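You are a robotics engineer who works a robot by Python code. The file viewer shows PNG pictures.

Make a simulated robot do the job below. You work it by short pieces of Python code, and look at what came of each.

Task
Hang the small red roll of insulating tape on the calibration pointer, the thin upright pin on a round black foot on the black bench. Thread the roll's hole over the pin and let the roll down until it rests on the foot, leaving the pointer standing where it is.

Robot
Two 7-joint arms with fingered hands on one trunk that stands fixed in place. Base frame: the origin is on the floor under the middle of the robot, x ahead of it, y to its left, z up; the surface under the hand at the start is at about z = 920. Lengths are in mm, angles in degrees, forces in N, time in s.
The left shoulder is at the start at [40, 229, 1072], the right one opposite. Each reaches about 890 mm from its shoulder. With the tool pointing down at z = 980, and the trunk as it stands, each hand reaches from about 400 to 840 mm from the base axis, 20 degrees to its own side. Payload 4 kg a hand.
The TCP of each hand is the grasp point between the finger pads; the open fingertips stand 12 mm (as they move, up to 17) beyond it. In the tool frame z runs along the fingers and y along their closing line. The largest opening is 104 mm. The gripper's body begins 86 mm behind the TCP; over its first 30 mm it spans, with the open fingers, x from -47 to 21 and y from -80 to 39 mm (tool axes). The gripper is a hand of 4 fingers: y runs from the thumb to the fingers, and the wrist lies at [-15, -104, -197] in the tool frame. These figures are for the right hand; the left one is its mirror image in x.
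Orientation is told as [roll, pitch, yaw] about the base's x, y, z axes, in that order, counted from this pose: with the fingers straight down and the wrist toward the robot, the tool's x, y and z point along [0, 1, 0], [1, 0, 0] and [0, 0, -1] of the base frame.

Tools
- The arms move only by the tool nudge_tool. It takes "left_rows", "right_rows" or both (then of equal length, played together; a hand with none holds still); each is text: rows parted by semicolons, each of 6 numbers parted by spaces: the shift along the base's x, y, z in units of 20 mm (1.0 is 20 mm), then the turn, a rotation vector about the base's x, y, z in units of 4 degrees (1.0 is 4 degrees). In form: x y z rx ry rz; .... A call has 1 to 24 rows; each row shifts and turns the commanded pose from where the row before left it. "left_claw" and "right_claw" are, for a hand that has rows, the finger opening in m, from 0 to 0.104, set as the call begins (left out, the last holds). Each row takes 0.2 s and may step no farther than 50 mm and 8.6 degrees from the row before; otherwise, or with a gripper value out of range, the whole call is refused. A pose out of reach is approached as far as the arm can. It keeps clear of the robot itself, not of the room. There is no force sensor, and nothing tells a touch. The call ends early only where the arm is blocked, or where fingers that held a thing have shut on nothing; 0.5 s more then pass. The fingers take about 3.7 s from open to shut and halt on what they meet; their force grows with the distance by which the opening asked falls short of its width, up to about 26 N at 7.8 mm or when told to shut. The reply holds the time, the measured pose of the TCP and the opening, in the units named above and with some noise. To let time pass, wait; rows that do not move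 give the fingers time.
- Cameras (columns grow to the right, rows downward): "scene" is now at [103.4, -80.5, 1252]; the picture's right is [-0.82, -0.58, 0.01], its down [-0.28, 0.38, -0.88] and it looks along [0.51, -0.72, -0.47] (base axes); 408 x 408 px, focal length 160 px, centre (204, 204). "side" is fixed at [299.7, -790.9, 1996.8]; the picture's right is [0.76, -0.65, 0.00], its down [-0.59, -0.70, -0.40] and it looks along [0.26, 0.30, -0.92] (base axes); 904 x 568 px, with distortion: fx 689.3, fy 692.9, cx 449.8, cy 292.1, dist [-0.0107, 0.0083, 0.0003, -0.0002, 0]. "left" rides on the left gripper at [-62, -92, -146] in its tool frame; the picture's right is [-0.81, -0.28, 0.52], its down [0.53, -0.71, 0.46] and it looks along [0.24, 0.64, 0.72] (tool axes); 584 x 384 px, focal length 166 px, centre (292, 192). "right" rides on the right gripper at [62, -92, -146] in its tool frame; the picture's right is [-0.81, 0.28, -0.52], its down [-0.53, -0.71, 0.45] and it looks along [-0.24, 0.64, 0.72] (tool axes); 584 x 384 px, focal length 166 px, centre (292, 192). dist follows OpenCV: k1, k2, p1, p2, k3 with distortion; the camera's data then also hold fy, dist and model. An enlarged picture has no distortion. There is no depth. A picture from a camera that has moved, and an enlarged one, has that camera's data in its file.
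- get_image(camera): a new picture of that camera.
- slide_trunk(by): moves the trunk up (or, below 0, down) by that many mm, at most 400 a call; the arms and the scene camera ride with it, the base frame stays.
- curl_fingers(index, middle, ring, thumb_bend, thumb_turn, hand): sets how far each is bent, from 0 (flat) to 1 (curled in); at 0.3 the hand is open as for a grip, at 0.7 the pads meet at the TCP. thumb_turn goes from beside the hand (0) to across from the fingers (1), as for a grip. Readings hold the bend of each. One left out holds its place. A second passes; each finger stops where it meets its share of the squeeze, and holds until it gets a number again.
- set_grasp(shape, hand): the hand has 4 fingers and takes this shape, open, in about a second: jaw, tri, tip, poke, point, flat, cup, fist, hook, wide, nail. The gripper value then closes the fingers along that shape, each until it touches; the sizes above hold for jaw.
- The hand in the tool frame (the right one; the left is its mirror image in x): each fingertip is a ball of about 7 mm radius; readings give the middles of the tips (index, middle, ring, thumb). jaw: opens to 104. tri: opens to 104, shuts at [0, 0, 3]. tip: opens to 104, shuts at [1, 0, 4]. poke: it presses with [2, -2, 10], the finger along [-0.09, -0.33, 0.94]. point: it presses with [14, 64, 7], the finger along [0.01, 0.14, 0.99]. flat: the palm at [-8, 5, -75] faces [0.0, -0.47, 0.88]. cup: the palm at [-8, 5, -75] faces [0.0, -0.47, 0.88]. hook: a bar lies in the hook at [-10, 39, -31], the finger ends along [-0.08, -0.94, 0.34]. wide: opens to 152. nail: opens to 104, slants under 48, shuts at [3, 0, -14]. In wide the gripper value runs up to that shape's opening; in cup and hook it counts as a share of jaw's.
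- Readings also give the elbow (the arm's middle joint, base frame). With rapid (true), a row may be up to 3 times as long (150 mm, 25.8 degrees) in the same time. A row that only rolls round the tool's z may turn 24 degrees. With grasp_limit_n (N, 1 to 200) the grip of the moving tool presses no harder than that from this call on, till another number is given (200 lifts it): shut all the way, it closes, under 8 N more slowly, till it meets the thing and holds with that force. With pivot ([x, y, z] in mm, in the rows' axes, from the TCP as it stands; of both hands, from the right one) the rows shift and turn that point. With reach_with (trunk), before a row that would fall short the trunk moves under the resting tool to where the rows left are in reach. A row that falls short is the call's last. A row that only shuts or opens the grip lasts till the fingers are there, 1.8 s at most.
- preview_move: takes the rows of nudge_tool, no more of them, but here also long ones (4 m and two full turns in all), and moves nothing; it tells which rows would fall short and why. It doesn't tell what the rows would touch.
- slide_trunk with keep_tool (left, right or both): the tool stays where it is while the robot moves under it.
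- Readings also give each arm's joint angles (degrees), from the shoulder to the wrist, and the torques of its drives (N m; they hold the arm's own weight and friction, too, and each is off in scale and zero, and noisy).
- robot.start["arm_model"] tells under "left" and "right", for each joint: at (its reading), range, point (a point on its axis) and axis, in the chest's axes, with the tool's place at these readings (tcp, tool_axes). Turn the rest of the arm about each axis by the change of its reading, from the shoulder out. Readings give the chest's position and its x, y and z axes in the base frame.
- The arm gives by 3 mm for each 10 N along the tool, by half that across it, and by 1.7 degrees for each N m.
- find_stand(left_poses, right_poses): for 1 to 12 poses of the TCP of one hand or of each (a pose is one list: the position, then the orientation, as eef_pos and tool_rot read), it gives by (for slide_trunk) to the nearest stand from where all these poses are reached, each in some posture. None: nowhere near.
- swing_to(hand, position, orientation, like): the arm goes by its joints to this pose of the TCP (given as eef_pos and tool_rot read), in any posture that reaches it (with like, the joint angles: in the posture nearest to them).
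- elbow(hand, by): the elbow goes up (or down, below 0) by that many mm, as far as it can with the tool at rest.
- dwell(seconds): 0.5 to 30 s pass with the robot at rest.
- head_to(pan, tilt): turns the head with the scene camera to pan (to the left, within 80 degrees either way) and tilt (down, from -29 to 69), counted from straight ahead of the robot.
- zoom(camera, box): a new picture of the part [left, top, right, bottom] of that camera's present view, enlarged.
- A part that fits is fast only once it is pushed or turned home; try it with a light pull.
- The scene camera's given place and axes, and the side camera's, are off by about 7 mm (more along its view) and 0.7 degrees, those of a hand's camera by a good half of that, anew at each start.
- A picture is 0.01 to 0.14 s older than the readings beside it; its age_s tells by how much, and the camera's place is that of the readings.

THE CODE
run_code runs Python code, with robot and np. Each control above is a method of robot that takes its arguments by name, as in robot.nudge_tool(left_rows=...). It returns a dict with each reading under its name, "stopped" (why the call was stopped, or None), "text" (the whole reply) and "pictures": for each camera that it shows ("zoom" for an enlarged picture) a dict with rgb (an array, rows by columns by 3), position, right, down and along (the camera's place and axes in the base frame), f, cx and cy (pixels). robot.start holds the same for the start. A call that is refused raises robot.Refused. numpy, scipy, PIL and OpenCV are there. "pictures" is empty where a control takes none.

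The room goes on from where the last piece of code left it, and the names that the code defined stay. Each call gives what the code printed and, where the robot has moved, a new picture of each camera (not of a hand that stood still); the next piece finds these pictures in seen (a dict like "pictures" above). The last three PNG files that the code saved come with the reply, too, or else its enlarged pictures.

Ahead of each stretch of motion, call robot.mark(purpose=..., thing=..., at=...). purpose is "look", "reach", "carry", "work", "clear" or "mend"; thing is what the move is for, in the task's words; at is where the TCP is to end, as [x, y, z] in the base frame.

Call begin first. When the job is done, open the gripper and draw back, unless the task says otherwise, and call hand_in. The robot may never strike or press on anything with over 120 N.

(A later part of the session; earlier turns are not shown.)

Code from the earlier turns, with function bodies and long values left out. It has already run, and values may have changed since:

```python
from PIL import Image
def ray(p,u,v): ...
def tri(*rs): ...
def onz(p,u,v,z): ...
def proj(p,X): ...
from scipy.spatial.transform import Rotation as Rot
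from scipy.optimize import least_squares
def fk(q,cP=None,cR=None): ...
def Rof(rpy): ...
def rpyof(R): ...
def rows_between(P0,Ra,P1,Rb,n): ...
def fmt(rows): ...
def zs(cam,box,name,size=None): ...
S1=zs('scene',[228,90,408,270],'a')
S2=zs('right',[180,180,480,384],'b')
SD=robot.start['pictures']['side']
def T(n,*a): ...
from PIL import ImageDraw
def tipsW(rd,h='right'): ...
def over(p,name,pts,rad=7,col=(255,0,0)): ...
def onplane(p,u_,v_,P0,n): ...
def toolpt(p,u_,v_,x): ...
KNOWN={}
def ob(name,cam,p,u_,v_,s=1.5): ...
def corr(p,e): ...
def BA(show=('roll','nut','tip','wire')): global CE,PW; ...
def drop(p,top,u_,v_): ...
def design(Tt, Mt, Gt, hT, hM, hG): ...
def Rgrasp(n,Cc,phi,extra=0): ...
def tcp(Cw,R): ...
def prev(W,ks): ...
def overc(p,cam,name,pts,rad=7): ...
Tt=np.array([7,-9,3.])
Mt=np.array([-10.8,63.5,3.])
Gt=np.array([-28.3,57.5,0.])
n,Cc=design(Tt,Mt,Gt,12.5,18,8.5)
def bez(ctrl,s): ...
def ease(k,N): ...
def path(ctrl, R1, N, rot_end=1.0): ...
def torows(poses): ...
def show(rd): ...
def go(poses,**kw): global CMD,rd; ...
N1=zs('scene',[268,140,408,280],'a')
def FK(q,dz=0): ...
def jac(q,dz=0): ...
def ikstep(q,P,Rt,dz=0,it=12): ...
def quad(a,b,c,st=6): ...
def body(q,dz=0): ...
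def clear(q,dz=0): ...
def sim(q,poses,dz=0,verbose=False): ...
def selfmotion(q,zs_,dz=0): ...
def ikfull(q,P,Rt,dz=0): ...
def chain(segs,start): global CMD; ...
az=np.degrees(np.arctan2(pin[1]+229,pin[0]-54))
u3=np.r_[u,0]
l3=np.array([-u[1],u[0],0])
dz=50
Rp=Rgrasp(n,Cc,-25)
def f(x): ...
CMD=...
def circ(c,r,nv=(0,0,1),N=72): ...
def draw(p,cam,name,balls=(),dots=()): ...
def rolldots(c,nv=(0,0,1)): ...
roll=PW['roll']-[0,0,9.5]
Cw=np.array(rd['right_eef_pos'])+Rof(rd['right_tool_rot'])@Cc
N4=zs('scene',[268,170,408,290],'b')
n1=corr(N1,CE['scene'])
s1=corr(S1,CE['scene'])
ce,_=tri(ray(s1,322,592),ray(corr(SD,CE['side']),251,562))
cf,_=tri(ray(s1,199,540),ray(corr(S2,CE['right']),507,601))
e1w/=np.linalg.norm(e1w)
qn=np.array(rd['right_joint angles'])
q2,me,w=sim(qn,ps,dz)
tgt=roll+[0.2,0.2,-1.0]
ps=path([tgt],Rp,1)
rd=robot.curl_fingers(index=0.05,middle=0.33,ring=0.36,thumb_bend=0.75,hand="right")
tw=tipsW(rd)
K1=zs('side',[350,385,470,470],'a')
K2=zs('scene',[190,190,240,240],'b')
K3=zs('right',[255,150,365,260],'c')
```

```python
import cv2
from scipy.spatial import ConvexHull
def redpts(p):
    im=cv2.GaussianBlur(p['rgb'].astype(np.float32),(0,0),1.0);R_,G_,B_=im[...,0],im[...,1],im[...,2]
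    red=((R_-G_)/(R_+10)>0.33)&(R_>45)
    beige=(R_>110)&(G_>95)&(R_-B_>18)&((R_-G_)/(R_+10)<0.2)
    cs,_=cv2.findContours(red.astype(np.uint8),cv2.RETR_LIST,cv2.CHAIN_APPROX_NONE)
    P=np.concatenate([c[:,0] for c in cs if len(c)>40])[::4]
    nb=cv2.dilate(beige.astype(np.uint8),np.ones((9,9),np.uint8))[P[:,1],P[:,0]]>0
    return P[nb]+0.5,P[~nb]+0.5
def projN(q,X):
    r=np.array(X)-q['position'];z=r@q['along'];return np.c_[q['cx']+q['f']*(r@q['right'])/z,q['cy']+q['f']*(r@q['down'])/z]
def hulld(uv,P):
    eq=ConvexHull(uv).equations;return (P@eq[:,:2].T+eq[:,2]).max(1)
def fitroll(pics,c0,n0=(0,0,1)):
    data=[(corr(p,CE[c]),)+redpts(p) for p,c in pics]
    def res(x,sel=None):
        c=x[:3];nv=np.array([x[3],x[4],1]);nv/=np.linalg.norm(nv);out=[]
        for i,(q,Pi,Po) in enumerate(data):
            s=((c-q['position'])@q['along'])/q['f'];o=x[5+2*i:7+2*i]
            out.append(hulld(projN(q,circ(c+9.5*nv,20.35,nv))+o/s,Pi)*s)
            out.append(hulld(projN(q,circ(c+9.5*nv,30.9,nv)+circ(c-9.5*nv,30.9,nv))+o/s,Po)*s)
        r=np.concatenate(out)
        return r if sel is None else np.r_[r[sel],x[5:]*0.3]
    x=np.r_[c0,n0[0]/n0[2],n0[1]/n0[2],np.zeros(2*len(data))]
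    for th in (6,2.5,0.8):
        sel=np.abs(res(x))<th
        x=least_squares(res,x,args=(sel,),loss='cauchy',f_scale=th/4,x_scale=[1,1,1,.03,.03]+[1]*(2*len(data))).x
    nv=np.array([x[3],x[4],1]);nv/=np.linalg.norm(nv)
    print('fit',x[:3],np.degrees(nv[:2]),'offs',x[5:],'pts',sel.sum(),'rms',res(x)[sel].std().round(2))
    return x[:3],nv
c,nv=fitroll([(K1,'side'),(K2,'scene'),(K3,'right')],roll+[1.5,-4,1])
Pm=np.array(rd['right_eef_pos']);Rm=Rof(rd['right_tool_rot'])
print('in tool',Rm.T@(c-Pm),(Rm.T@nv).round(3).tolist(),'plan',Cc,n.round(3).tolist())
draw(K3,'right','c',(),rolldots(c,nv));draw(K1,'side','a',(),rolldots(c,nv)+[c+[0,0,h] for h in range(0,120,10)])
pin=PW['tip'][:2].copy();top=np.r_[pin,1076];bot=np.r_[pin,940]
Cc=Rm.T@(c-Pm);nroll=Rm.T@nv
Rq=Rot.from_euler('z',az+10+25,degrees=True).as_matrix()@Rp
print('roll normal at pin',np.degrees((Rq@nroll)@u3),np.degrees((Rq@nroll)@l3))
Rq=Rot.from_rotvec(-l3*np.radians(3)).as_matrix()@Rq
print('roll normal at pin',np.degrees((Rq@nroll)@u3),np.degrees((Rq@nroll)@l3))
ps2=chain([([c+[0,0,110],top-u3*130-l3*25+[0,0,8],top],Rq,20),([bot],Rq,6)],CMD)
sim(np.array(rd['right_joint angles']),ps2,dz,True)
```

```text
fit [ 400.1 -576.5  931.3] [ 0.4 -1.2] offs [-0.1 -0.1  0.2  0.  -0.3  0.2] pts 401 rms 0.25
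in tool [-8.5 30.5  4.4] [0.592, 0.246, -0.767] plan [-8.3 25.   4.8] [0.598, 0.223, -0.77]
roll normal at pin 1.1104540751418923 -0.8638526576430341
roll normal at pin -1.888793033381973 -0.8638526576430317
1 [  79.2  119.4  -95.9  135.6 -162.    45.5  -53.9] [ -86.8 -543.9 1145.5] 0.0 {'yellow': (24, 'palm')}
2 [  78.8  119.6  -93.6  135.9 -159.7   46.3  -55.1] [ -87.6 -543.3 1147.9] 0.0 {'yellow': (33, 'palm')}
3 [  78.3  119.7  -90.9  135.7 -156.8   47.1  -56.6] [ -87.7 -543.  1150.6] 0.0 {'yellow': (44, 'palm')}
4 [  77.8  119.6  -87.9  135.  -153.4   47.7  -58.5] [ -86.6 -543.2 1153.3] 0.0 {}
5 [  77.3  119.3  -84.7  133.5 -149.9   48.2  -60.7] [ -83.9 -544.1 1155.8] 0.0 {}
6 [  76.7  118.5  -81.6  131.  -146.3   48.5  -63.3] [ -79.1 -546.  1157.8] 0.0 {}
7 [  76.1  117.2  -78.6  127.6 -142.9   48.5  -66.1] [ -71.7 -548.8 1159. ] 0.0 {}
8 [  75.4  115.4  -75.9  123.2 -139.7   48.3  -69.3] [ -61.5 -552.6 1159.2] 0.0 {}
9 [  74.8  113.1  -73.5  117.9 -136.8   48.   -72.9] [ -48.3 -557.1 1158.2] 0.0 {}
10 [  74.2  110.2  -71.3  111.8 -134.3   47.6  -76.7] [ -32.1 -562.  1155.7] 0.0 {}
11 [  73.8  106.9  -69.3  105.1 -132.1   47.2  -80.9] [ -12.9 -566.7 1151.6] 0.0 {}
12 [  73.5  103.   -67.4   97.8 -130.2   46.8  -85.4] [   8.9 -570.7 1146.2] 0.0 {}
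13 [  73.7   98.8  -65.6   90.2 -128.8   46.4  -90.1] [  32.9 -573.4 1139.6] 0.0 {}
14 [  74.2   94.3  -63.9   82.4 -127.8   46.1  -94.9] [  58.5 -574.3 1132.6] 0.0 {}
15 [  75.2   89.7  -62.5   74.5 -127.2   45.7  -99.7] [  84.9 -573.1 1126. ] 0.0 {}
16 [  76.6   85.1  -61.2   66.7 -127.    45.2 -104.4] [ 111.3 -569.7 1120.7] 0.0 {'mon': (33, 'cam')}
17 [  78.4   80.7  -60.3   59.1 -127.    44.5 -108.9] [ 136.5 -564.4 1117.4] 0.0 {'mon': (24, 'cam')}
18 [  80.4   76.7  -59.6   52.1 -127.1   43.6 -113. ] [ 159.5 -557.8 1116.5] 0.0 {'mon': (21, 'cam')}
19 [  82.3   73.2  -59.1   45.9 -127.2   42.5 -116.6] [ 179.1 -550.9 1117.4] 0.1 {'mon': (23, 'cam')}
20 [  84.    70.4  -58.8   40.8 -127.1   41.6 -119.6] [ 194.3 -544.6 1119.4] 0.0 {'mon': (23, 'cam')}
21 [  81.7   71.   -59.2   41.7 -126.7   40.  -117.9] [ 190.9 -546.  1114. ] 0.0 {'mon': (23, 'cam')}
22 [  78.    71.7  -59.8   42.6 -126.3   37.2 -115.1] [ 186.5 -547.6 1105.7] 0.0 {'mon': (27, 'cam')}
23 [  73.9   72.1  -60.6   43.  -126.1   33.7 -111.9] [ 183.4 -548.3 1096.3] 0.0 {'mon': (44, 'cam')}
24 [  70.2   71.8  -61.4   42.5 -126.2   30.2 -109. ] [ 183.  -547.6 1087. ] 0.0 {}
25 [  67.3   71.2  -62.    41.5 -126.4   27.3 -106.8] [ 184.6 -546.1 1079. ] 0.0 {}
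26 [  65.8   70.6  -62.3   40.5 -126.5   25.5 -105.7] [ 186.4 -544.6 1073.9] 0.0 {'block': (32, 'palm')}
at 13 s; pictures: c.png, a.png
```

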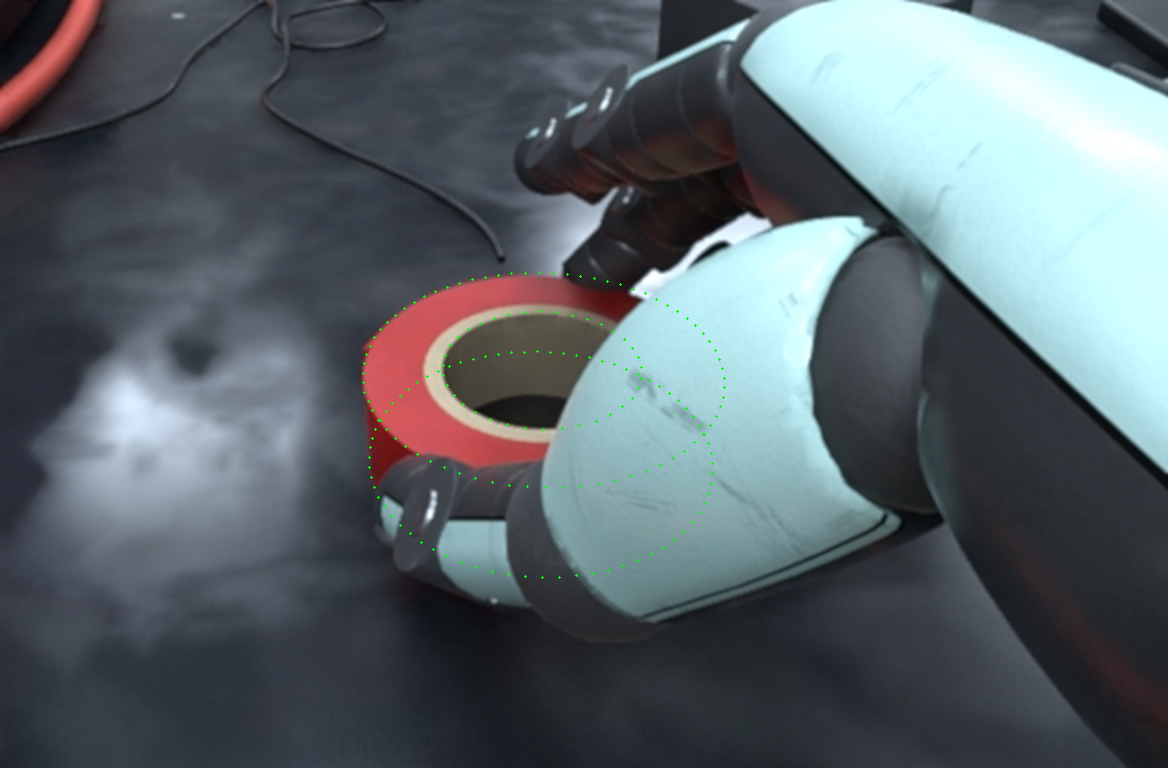

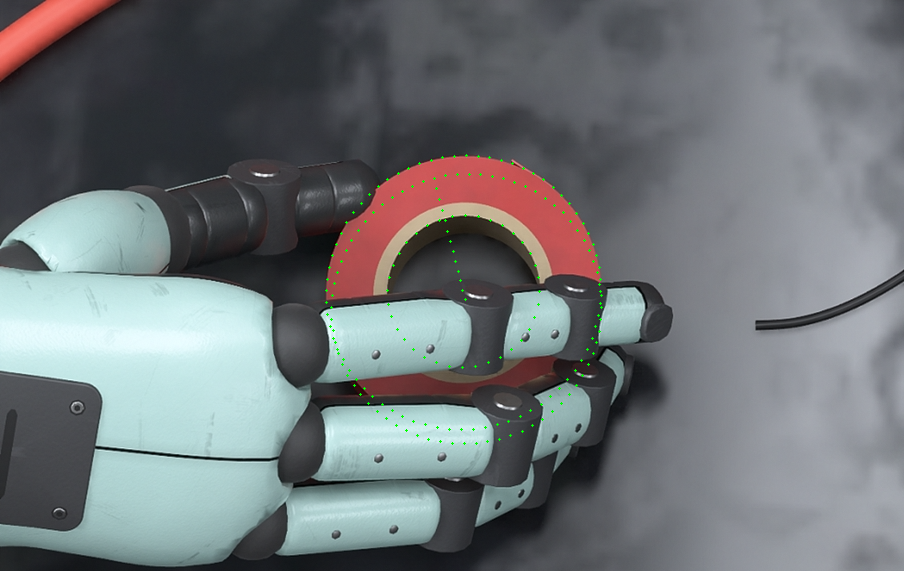

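```python
Rq=Rot.from_euler('z',az+14+25,degrees=True).as_matrix()@Rp
Rq=Rot.from_rotvec(-l3*np.radians(2)).as_matrix()@Rq
stop1=top-u3*70-l3*18+[0,0,2]
ps2=path([c+[0,0,100],stop1-u3*110-l3*5,stop1],Rq,20)
q2,me,w=sim(np.array(rd['right_joint angles']),ps2,dz);print(q2,FK(q2,dz)[2][3],me,w)
def inhand():
    K=zs('right',[255,150,365,260],'c');Pm=np.array(rd['right_eef_pos']);Rm=Rof(rd['right_tool_rot'])
    c_,nv_=fitroll([(K,'right')],Pm+Rm@Cc,Rm@nroll);print('in tool',Rm.T@(c_-Pm),(Rm.T@nv_).round(3).tolist())
    return K,Rm.T@(c_-Pm),Rm.T@nv_
def redmask(p):
    im=p['rgb'].astype(float);return ((im[...,0]-im[...,1])/(im[...,0]+10)>0.33)&(im[...,0]>45)
m0=redmask(seen['right'])[180:235,270:325]
robot.mark(purpose="carry",thing="small red roll of insulating tape",at=tcp(top,Rq).round().tolist())
go(ps2[:4])
K=robot.get_image(camera='right')['pictures']['right'];m1_=redmask(K)[180:235,270:325]
iou=(m0&m1_).sum()/(m0|m1_).sum();print('iou',iou)
if iou>0.6 and not rd['stopped'] and rd['right_elbow'][2]>1120:
    go(ps2[4:])
K3,ct,nt=inhand()
Pm=np.array(rd['right_eef_pos']);Rm=Rof(rd['right_tool_rot'])
draw(K3,'right','c',(),rolldots(Pm+Rm@ct,Rm@nt)+[PW['tip']])
K1=zs('side',[440,380,720,568],'a');draw(K1,'side','a',tipsW(rd),rolldots(Pm+Rm@ct,Rm@nt)[:72]+[PW['tip']])
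K2=zs('scene',[180,135,260,215],'b');draw(K2,'scene','b',(),[PW['tip']])
```

```text
[  73.3   88.4  -58.6   69.  -122.4   44.4 -107.8] [  92.2 -572.3 1124.6] 0.0 {'paper': (44, 'wrist'), 'yellow': (23, 'palm')}
max step 13.163084197601549 0.5020303591320944
t 14.2 stopped None
eef_pos [393.5, -555.2, 970.9]
tool_rot [37.9, -13.0, -65.4]
bend [0.16, 0.26, 0.3, 0.79, 0.99]
fingertips [[8.8, 77.6, -6.3], [-11.3, 65.8, 4.4], [-28.6, 59.4, -0.3], [5.5, -1.9, 2.5]]
joint angles [77.8, 120.3, -88.6, 135.5, -153.8, 47.1, -58.5]
joint torques [0.46, 4.19, 7.77, 0.52, -0.73, -0.28, -0.09]
elbow [-102.6, -541.9, 1151.0]
chest [15.9, -0.5, 1122.2] cmd [ 394.5 -555.9  971. ] [ 38.  -13.1 -65.4] C [ 403.1 -585.7  969.3]
iou 0.801354401805869
max step 26.373264229344286 0.7273868206991977
t 17.8 stopped None
eef_pos [538.8, -803.9, 1079.2]
tool_rot [38.9, -14.5, -74.8]
bend [0.16, 0.26, 0.3, 0.79, 0.99]
fingertips [[8.8, 77.6, -6.3], [-11.3, 65.8, 4.4], [-28.6, 59.4, -0.3], [5.5, -1.9, 2.5]]
joint angles [74.6, 88.5, -60.1, 69.0, -121.9, 44.3, -107.8]
joint torques [9.09, 7.23, 8.45, 1.85, -0.32, -1.05, -0.11]
elbow [80.0, -572.5, 1129.7]
chest [14.8, 1.1, 1121.7] cmd [ 537.4 -804.5 1078.7] [ 38.7 -14.7 -74.9] C [ 543.4 -835.5 1078.4]
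fit [ 550.5 -845.2 1066.5] [-2.6  1.7] offs [-0.2 -0. ] pts 161 rms 0.3
in tool [-14.1  38.3  18.2] [0.586, 0.211, -0.782]
at 18 s; pictures: scene, right, side, c.png, a.png, b.png
```

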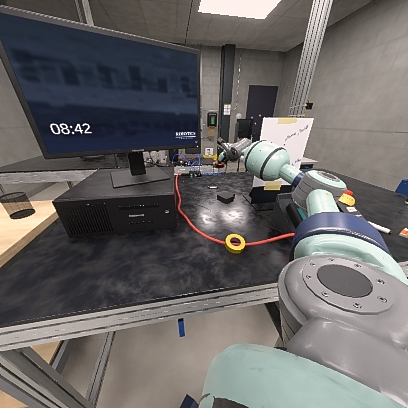

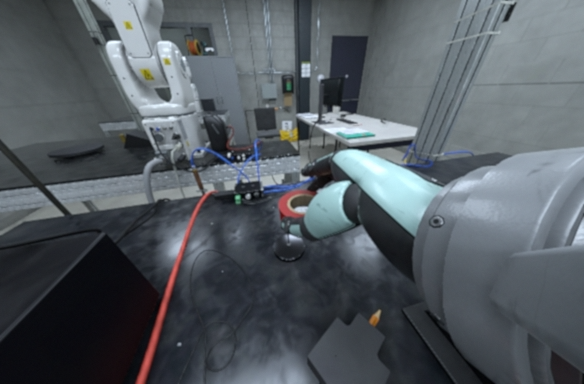

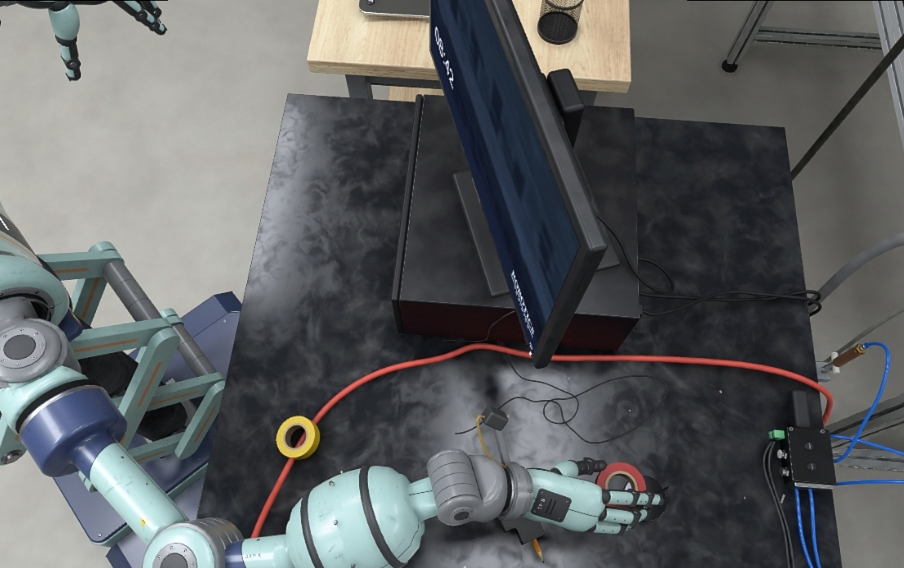

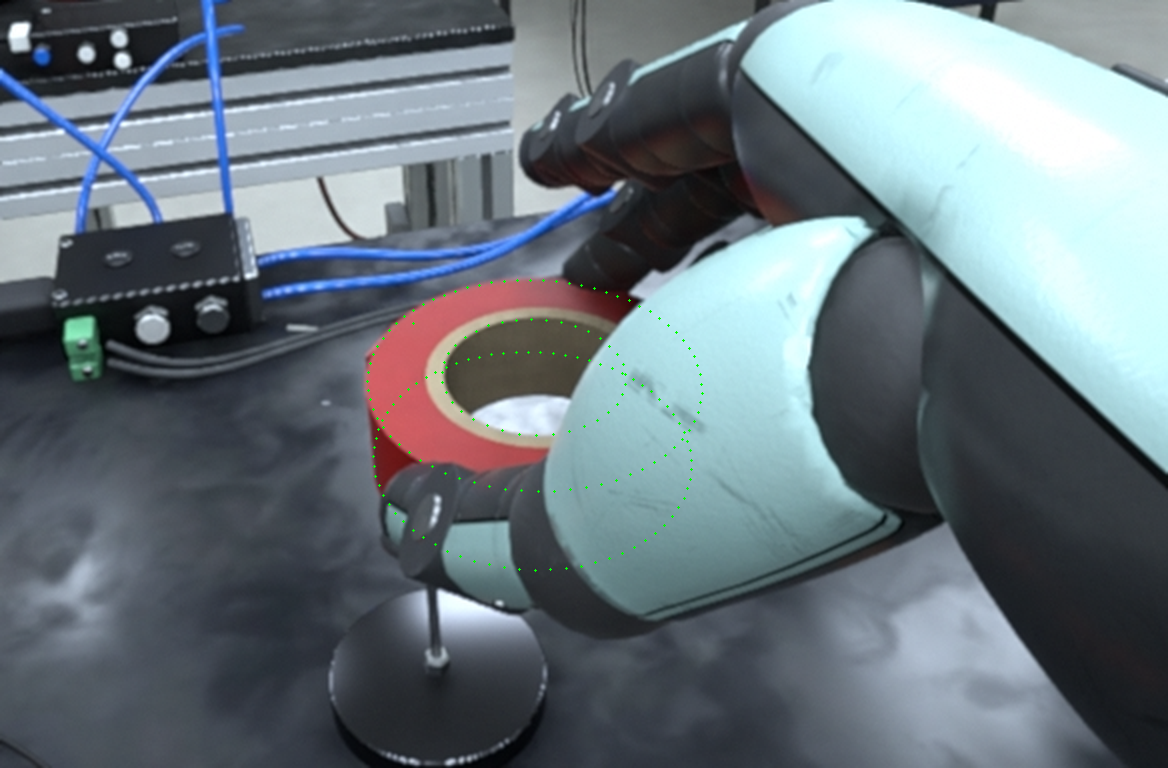

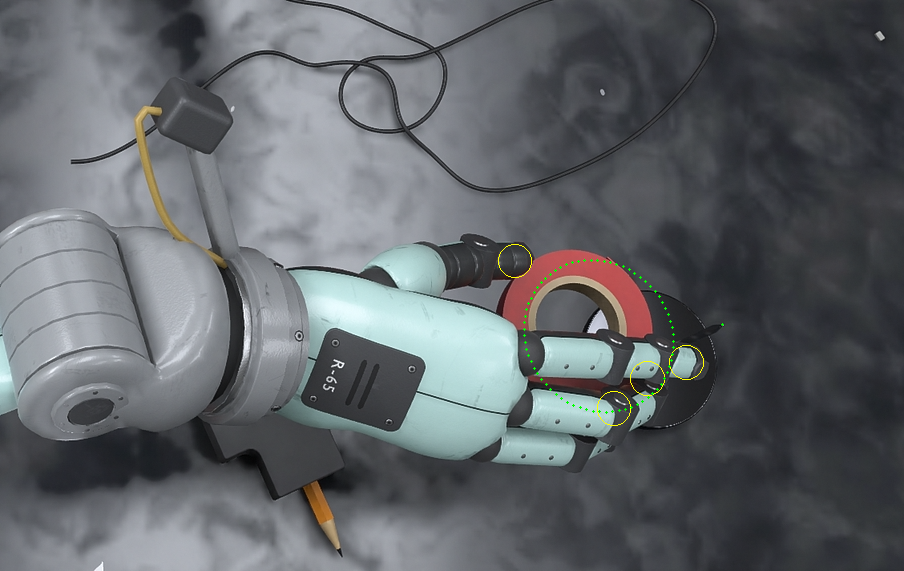

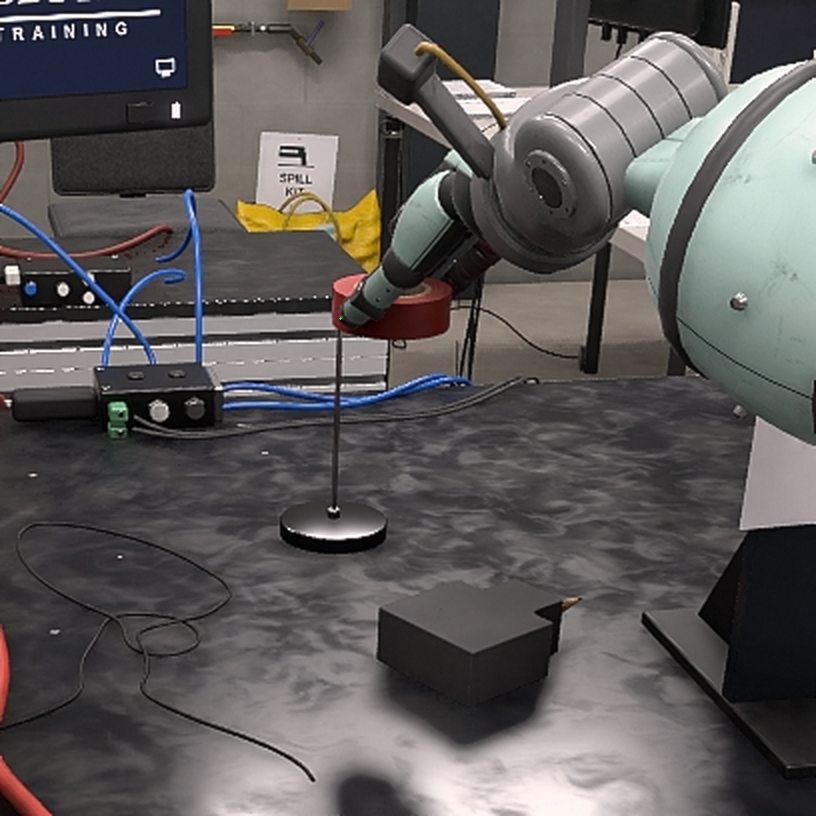

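```python
tw=tipsW(rd)
for i,nm in enumerate(('I3','M3','G3','T3')): KNOWN[nm]=(tw[i],1.0)
ob('nut','right',K3,437,658,4)
ob('T3','side',K1,517,259,2);ob('I3','side',K1,688,362,2)
BA()
K4=zs('side',[570,450,690,540],'a');K5=zs('scene',[202,150,238,186],'b')
c,nv=fitroll([(K4,'side'),(K5,'scene'),(K3,'right')],Pm+Rm@Cc,Rm@nroll)
print('in tool',Rm.T@(c-Pm),(Rm.T@nv).round(3).tolist(),'was',Cc,nroll.round(3).tolist(),'from cmd',CMD[1].T@(c-CMD[0]))
draw(K4,'side','a',tw,rolldots(c,nv)+[c+[0,0,h] for h in range(0,120,10)]+[PW['tip']]);draw(K5,'scene','b',(),rolldots(c,nv)+[PW['tip']])
pipc=T('index PIP cap',(corr(K1,CE['side']),616,337),(corr(K3,CE['right']),608,94));print(pipc-c,(pipc-c)@u3,(pipc-c)@l3)
dipc=T('index DIP cap',(corr(K1,CE['side']),662,341),(corr(K3,CE['right']),557,121));print(dipc-c,(dipc-c)@u3,(dipc-c)@l3)
print([( ((t-c)@u3).round(1),((t-c)@l3).round(1),(t-c)[2].round(1)) for t in tw])
```

```text
scene [-3.17, 1.2, 13.72, -0.03, 0.02, 0.11] [0.88, 1.48, 0.75, 0.13, 0.07, 0.12]
side [-0.92, -3.61, 11.39, -0.28, -0.18, -0.03] [2.61, 1.87, 1.45, 0.12, 0.16, 0.09]
right [-1.55, 0.81, -0.77, 0.25, 0.3, 0.46] [0.73, 0.71, 1.46, 0.1, 0.12, 0.15]
nut [ 600.4 -877.9  935.6] [0.8 0.8 1.2]
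roll [ 398.3 -572.3  940.2] [0.5 0.5 0.7]
tip [ 600.4 -877.9 1051.3] [0.8 0.8 1.2]
wire [ 448.  -622.1  921.8] [0.5 0.6 0.8]
big [('nut', 'right', [-2.1, 0.1]), ('b5', 'scene', [-2.0, 0.0])]
fit [ 545.6 -840.  1070. ] [-0.9  0.6] offs [-3.3 -3.  -0.3 -5.  -1.1 -1.3] pts 450 rms 0.31
in tool [-13.7  33.2  12.2] [0.6, 0.236, -0.764] was [-8.5 30.5  4.4] [0.592, 0.246, -0.767] from cmd [-12.2  33.   12.9]
index PIP cap [ 538.  -845.9 1133.7] [0.7 0.7]
[-7.6 -5.9 63.7] -0.36828840471182184 -9.58156783148793
index DIP cap [ 554.4 -859.9 1120.5] [0.9 0.9]
[  8.8 -19.9  50.5] 20.880951298679832 -6.108270465329278
[(np.float64(35.0), np.float64(-9.9), np.float64(38.8)), (np.float64(25.6), np.float64(-15.3), np.float64(15.5)), (np.float64(14.7), np.float64(-28.4), np.float64(6.9)), (np.float64(-31.5), np.float64(24.4), np.float64(10.2))]
at 18 s; pictures: a.png, b.png
```

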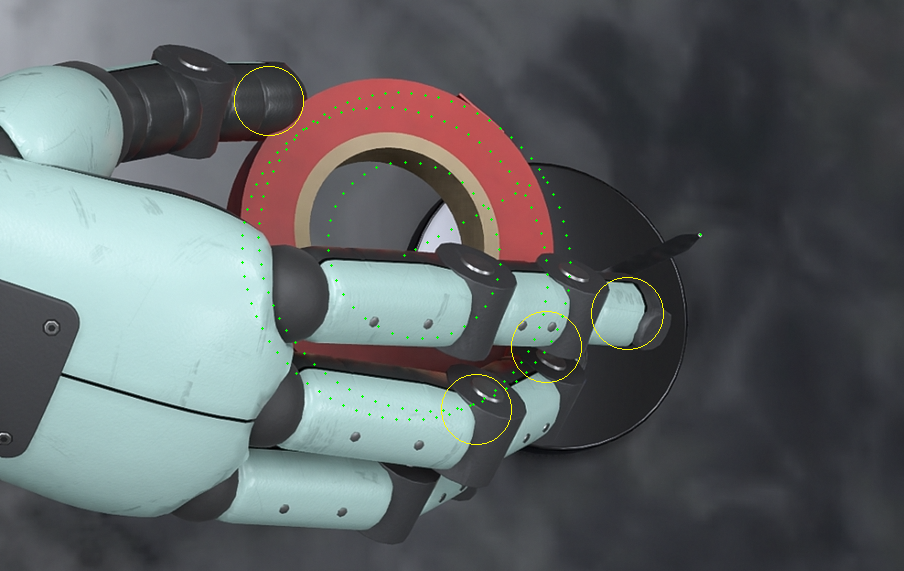

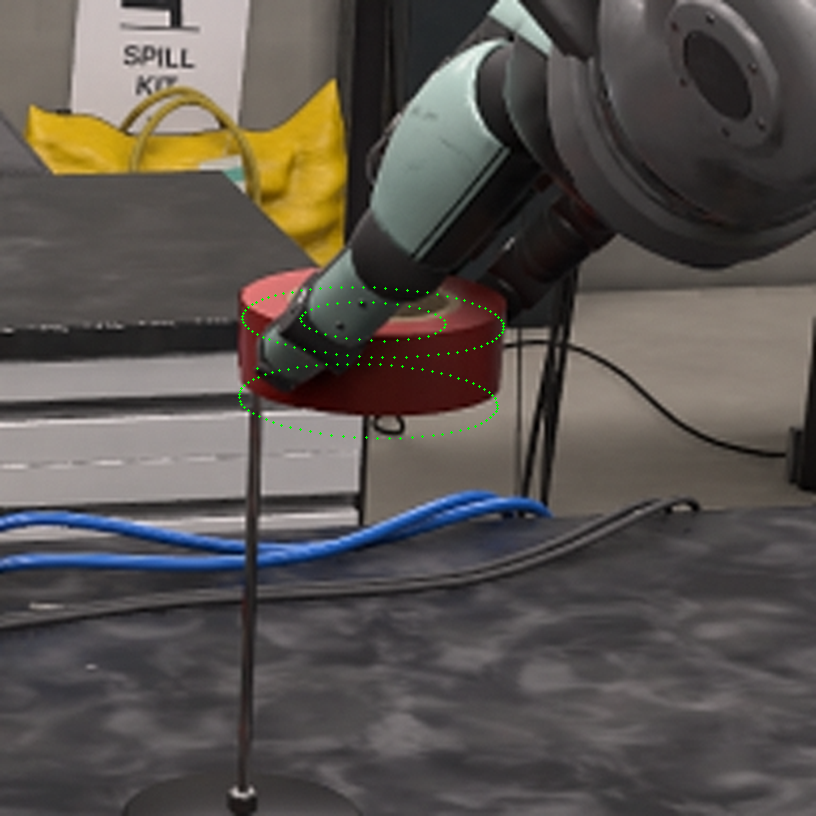

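```python
def fitroll(pics,c0,n0=(0,0,1)):
    data=[(corr(p,CE[c]),)+redpts(p) for p,c in pics]
    def res(x,sel=None):
        c=x[:3];nv=np.array([x[3],x[4],1]);nv/=np.linalg.norm(nv);out=[]
        for i,(q,Pi,Po) in enumerate(data):
            s=((c-q['position'])@q['along'])/q['f']
            out.append(hulld(projN(q,circ(c+9.5*nv,20.35,nv)),Pi)*s)
            out.append(hulld(projN(q,circ(c+9.5*nv,30.9,nv)+circ(c-9.5*nv,30.9,nv)),Po)*s)
        r=np.concatenate(out)
        return r if sel is None else r[sel]
    x=np.r_[c0,n0[0]/n0[2],n0[1]/n0[2]]
    for th in (5,2.5,1.2):
        sel=np.abs(res(x))<th
        x=least_squares(res,x,args=(sel,),loss='cauchy',f_scale=th/3,x_scale=[1,1,1,.03,.03]).x
    nv=np.array([x[3],x[4],1]);nv/=np.linalg.norm(nv)
    print('fit',x[:3],np.degrees(nv[:2]),'pts',sel.sum(),'rms',res(x)[sel].std().round(2))
    return x[:3],nv
c,nv=fitroll([(K4,'side'),(K5,'scene')],Pm+Rm@Cc,Rm@nroll)
print('in tool',Rm.T@(c-Pm),(Rm.T@nv).round(3).tolist(),'was',Cc,nroll.round(3).tolist(),'from cmd',CMD[1].T@(c-CMD[0]))
draw(K4,'side','a',tw,rolldots(c,nv)+[c+[0,0,h] for h in range(0,120,10)]+[PW['tip']]);draw(K5,'scene','b',(),rolldots(c,nv)+[PW['tip']])
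for X in [pipc,dipc]+list(tw): print(np.array([(X-c)@u3,(X-c)@l3,(X-c)[2]]))
Cc=CMD[1].T@(c-CMD[0]);nroll=CMD[1].T@nv
pin=PW['tip'][:2].copy()
off=-5*l3+1.0*u3
top=np.r_[pin,1074]+off;bot=np.r_[pin,939]+off
ps2=chain([([top-u3*20-l3*5+[0,0,4],top],Rq,7),([bot],Rq,6)],CMD)
sim(np.array(rd['right_joint angles']),ps2,dz,True)
print(robot.preview_move(right_rows=torows(ps2))['text'])
```

```text
fit [ 543.3 -835.5 1076.2] [-0.9  0.2] pts 302 rms 0.35
in tool [-9.8 29.9  5.9] [0.597, 0.243, -0.764] was [-8.5 30.5  4.4] [0.592, 0.246, -0.767] from cmd [-8.3 29.7  6.6]
[  4.6 -10.8  57.5]
[25.8 -7.3 44.2]
[ 39.9 -11.1  32.5]
[ 30.5 -16.6   9.3]
[ 19.6 -29.6   0.7]
[-26.6  23.1   3.9]
1 [  75.3   86.6  -59.5   66.  -122.    44.3 -110. ] [ 102.5 -571.  1122.6] 0.0 {'paper': (44, 'wrist')}
2 [  76.5   83.6  -58.7   61.1 -121.5   44.1 -113.8] [ 119.3 -568.2 1119.8] 0.0 {'mon': (44, 'cam'), 'paper': (43, 'fa')}
3 [  78.3   80.1  -57.8   55.1 -121.    43.7 -118.3] [ 139.3 -563.7 1117.8] 0.1 {'mon': (40, 'cam'), 'paper': (41, 'fa')}
4 [  80.3   76.6  -57.    48.9 -120.5   43.2 -123. ] [ 159.4 -557.9 1117.4] 0.1 {'mon': (38, 'cam'), 'paper': (40, 'fa')}
5 [  82.3   73.4  -56.5   43.1 -120.    42.5 -127.3] [ 177.1 -551.7 1118.8] 0.1 {'mon': (39, 'cam'), 'paper': (38, 'fa')}
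6 [  83.9   71.1  -56.1   38.6 -119.6   41.9 -130.7] [ 190.2 -546.3 1120.9] 0.0 {'mon': (40, 'cam'), 'paper': (38, 'fa')}
7 [  84.9   69.7  -55.9   35.9 -119.3   41.5 -132.6] [ 197.6 -543.1 1122.5] 0.0 {'mon': (40, 'cam'), 'paper': (39, 'fa')}
8 [  82.2   70.4  -56.    37.  -118.4   39.8 -131.2] [ 193.7 -544.8 1116.3] 0.0 {'mon': (40, 'cam'), 'paper': (38, 'fa')}
9 [  78.1   71.2  -56.4   38.2 -117.    37.  -129.2] [ 188.7 -546.7 1107. ] 0.0 {'mon': (43, 'cam'), 'paper': (36, 'fa')}
10 [  73.6   71.6  -56.9   38.8 -115.5   33.4 -127.3] [ 185.2 -547.6 1096.8] 0.0 {'paper': (35, 'fa')}
11 [  69.6   71.4  -57.4   38.4 -114.    29.7 -125.9] [ 184.4 -547.1 1087. ] 0.0 {'paper': (35, 'fa')}
12 [  66.6   70.8  -57.7   37.3 -112.6   26.7 -125.5] [ 185.9 -545.5 1078.5] 0.0 {'pendant': (44, 'fa'), 'paper': (35, 'fa')}
13 [  65.    70.1  -57.8   36.3 -111.6   24.9 -125.8] [ 187.8 -543.9 1073.2] 0.0 {'pendant': (44, 'fa'), 'paper': (36, 'fa'), 'block': (32, 'palm')}
max step 29.0 9.391875056860373e-15
every row is in reach
right fingertips at the last pose, as now bent (base frame): [[613.0, -920.0, 971.0], [602.0, -917.0, 948.0], [586.0, -917.0, 939.0], [597.0, -847.0, 943.0]]
at 18 s; pictures: scene, side, a.png, b.png
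```

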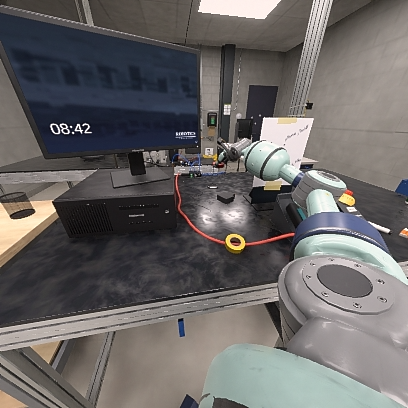

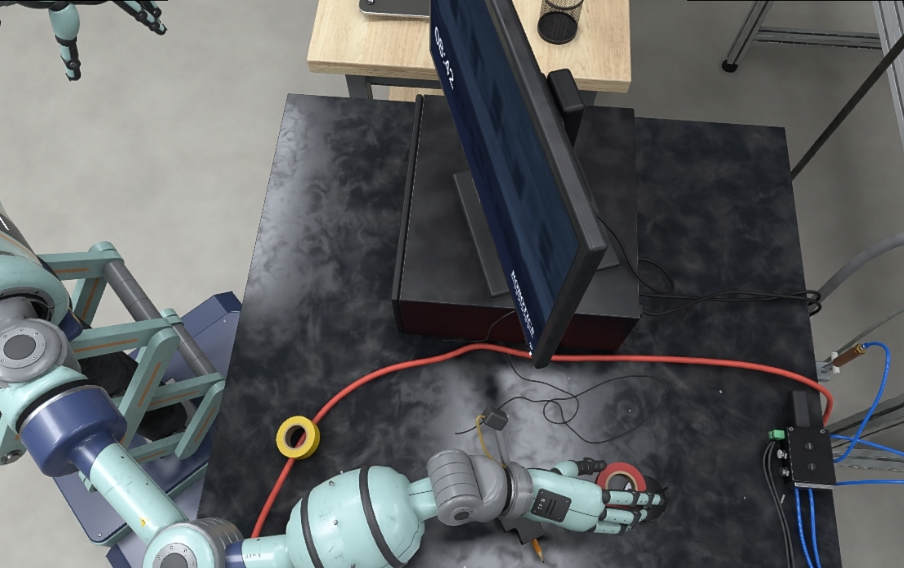

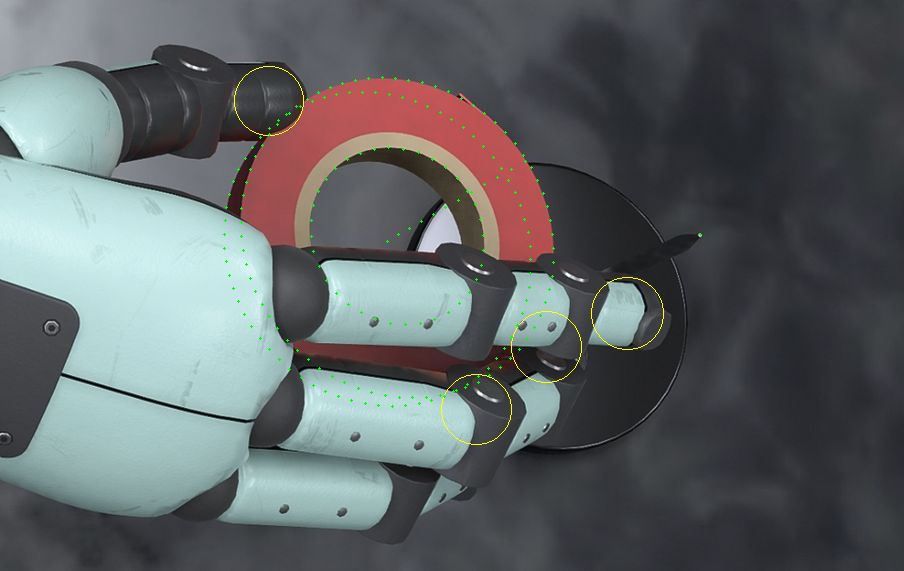

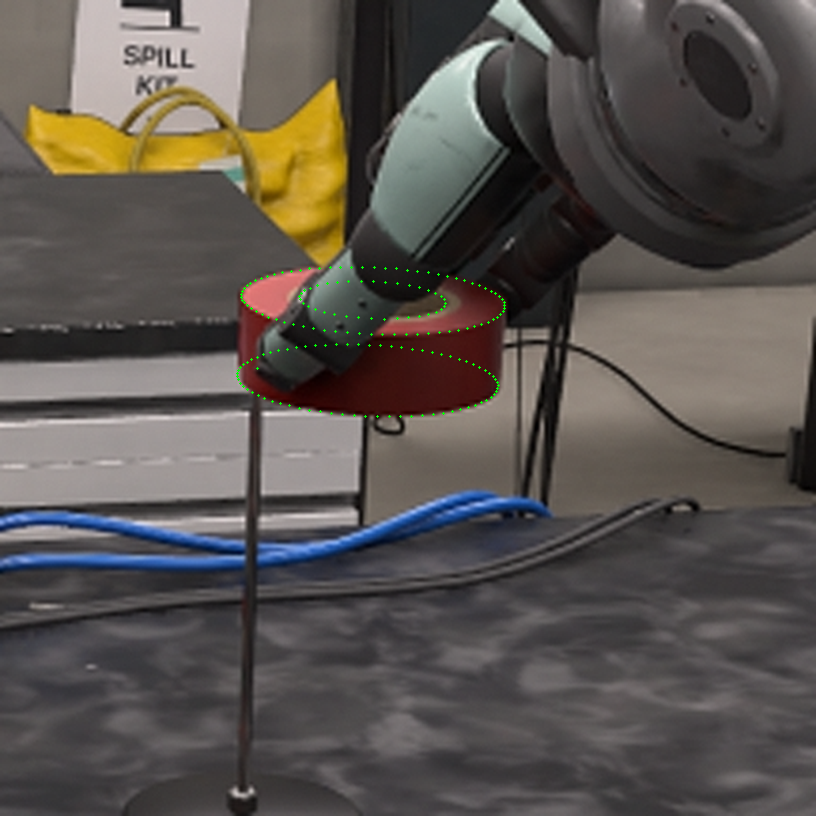

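```python
robot.mark(purpose="carry",thing="small red roll of insulating tape",at=tcp(bot,Rq).round().tolist())
go(ps2[:7])
def check(sbox=[610,440,730,530],cbox=[195,150,235,190]):
    global K4,K5,K3,c,nv
    Pm=np.array(rd['right_eef_pos']);Rm=Rof(rd['right_tool_rot'])
    K4=zs('side',sbox,'a');K5=zs('scene',cbox,'b');K3=zs('right',[245,120,385,270],'c')
    c,nv=fitroll([(K4,'side'),(K5,'scene')],Pm+Rm@Cc,Rm@nroll)
    d=np.r_[pin,0]-c;print('pin from roll centre: fwd %.1f left %.1f'%(d@u3,d@l3),'err to cmd',c-(CMD[0]+CMD[1]@Cc))
    axis=[np.r_[pin,z] for z in np.linspace(PW['nut'][2],PW['tip'][2],7)]
    for K,cam,nm in ((K4,'side','a'),(K5,'scene','b'),(K3,'right','c')): draw(K,cam,nm,(),rolldots(c,nv)[:72]+axis)
check()
```

```text
max step 14.524310413601494 6.512242787731174e-15
t 19.6 stopped None
eef_pos [591.5, -850.4, 1075.3]
tool_rot [38.7, -14.3, -74.8]
bend [0.16, 0.26, 0.3, 0.79, 0.99]
fingertips [[8.8, 77.6, -6.3], [-11.3, 65.8, 4.4], [-28.6, 59.4, -0.3], [5.5, -1.9, 2.5]]
joint angles [84.1, 70.4, -55.7, 36.9, -118.7, 41.5, -132.3]
joint torques [12.75, 4.31, 4.89, 4.27, -0.02, -1.3, -0.11]
elbow [179.0, -545.4, 1126.4]
chest [15.0, 1.0, 1121.7] cmd [ 591.3 -850.9 1076.5] [ 38.7 -14.7 -74.9] C [ 597.5 -881.3 1072.6]
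fit [ 595.4 -882.1 1072.5] [-1.1  0.2] pts 305 rms 0.33
pin from roll centre: fwd -0.0 left 6.5 err to cmd [-1.8 -0.3 -1.5]
at 20 s; pictures: scene, right, side, a.png, b.png, c.png
```

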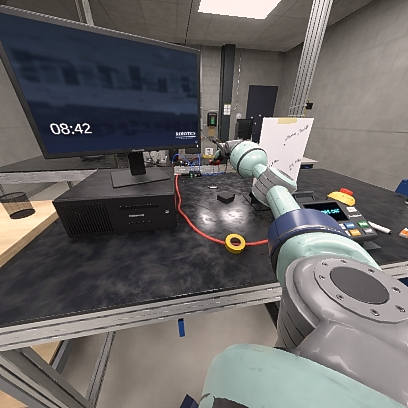

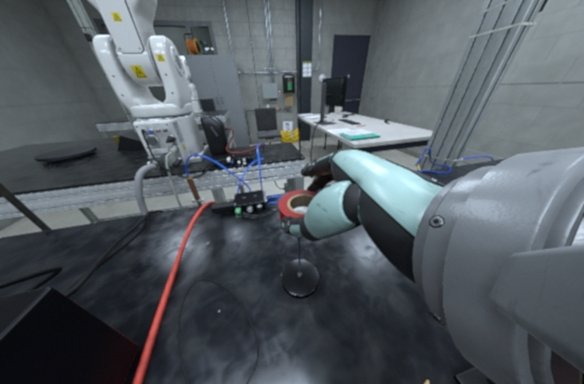

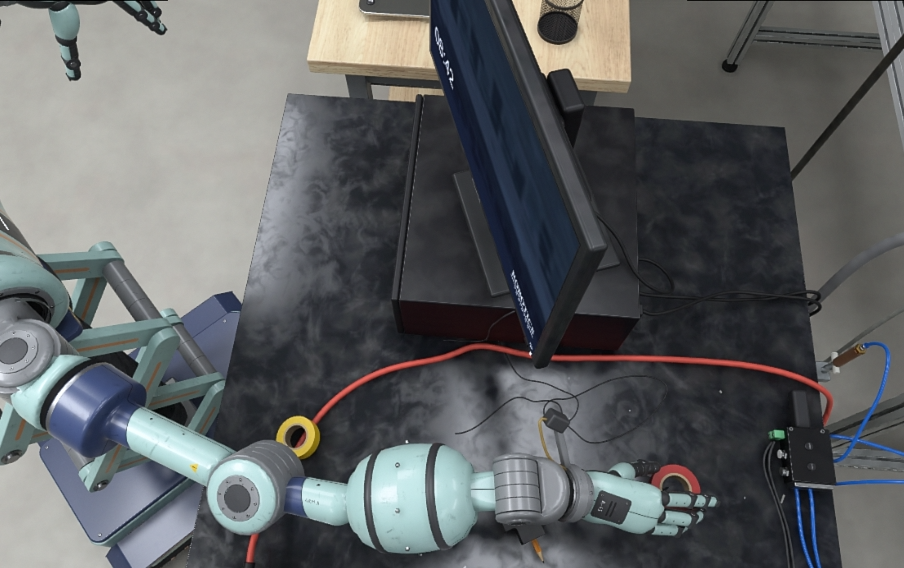

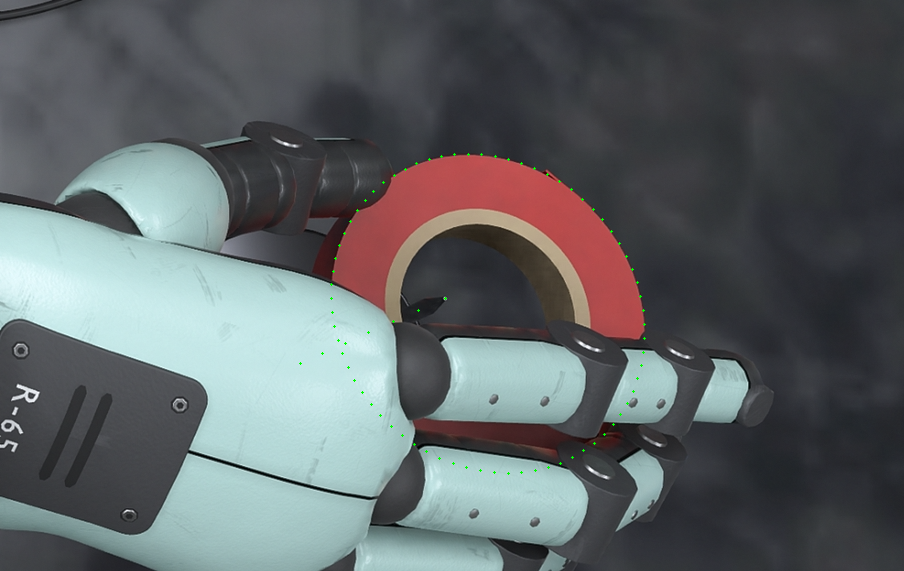

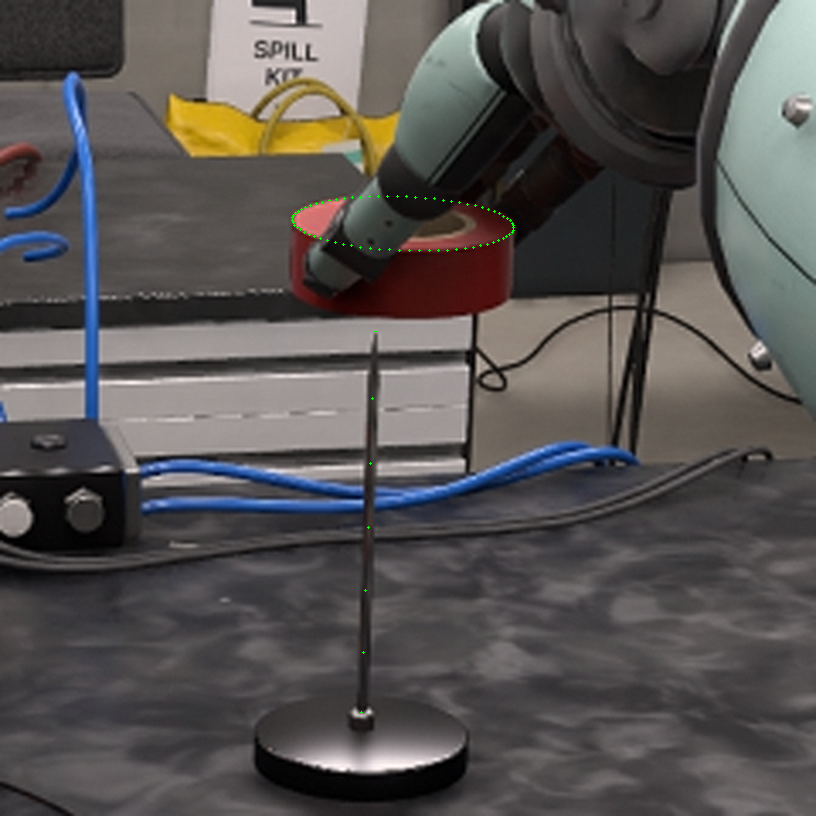

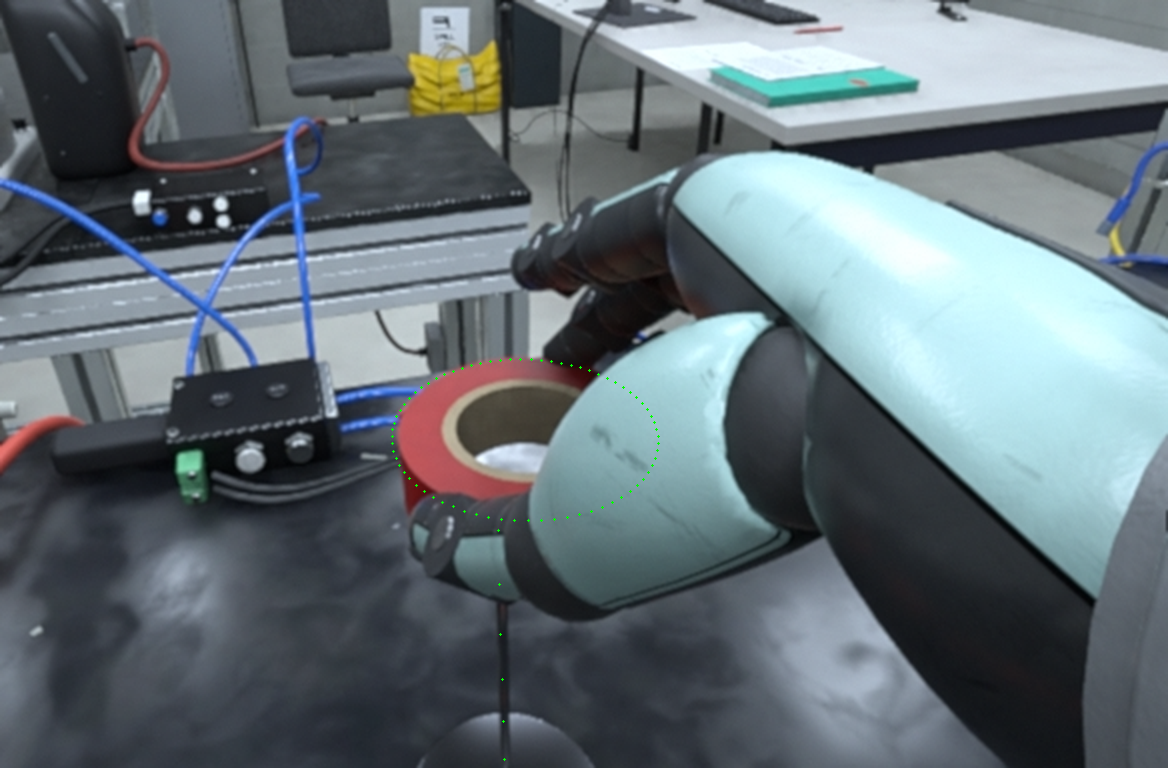

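```python
C0=CMD[0]+CMD[1]@Cc
xy=C0[:2]+1.8*l3[:2]
ps=path([np.r_[xy,1030],np.r_[xy,950.5]],Rq,14)
q2,me,w=sim(np.array(rd['right_joint angles']),ps,dz);print(q2,FK(q2,dz)[2][3],me,w)
if min(v[0] for v in w.values())>20:
    go(ps);check([590,450,710,540],[192,150,240,198])
```

```text
[  66.3   70.5  -57.8   37.2 -112.9   26.4 -125.1] [ 186.7 -544.9 1077.4] 0.2 {'mon': (40, 'cam'), 'paper': (36, 'fa'), 'block': (43, 'palm')}
max step 12.1861005851524 9.391875056860373e-15
t 22.9 stopped None
eef_pos [592.5, -849.5, 953.1]
tool_rot [38.7, -14.4, -74.7]
bend [0.16, 0.26, 0.3, 0.79, 0.99]
fingertips [[8.8, 77.6, -6.3], [-11.3, 65.8, 4.4], [-28.6, 59.4, -0.3], [5.5, -1.9, 2.5]]
joint angles [65.6, 70.7, -56.8, 37.5, -112.4, 26.5, -125.7]
joint torques [13.36, 10.07, 5.71, 2.19, -0.05, -1.13, -0.15]
elbow [171.4, -547.4, 1079.8]
chest [14.7, 1.1, 1121.7] cmd [ 592.7 -849.8  953. ] [ 38.7 -14.7 -74.9] C [ 598.5 -880.4  950.5]
fit [ 596.9 -881.3  950. ] [-1.4  1. ] pts 254 rms 0.34
pin from roll centre: fwd -0.4 left 4.8 err to cmd [-1.6 -0.6 -0.5]
at 23 s; pictures: scene, right, side, a.png, b.png, c.png
```

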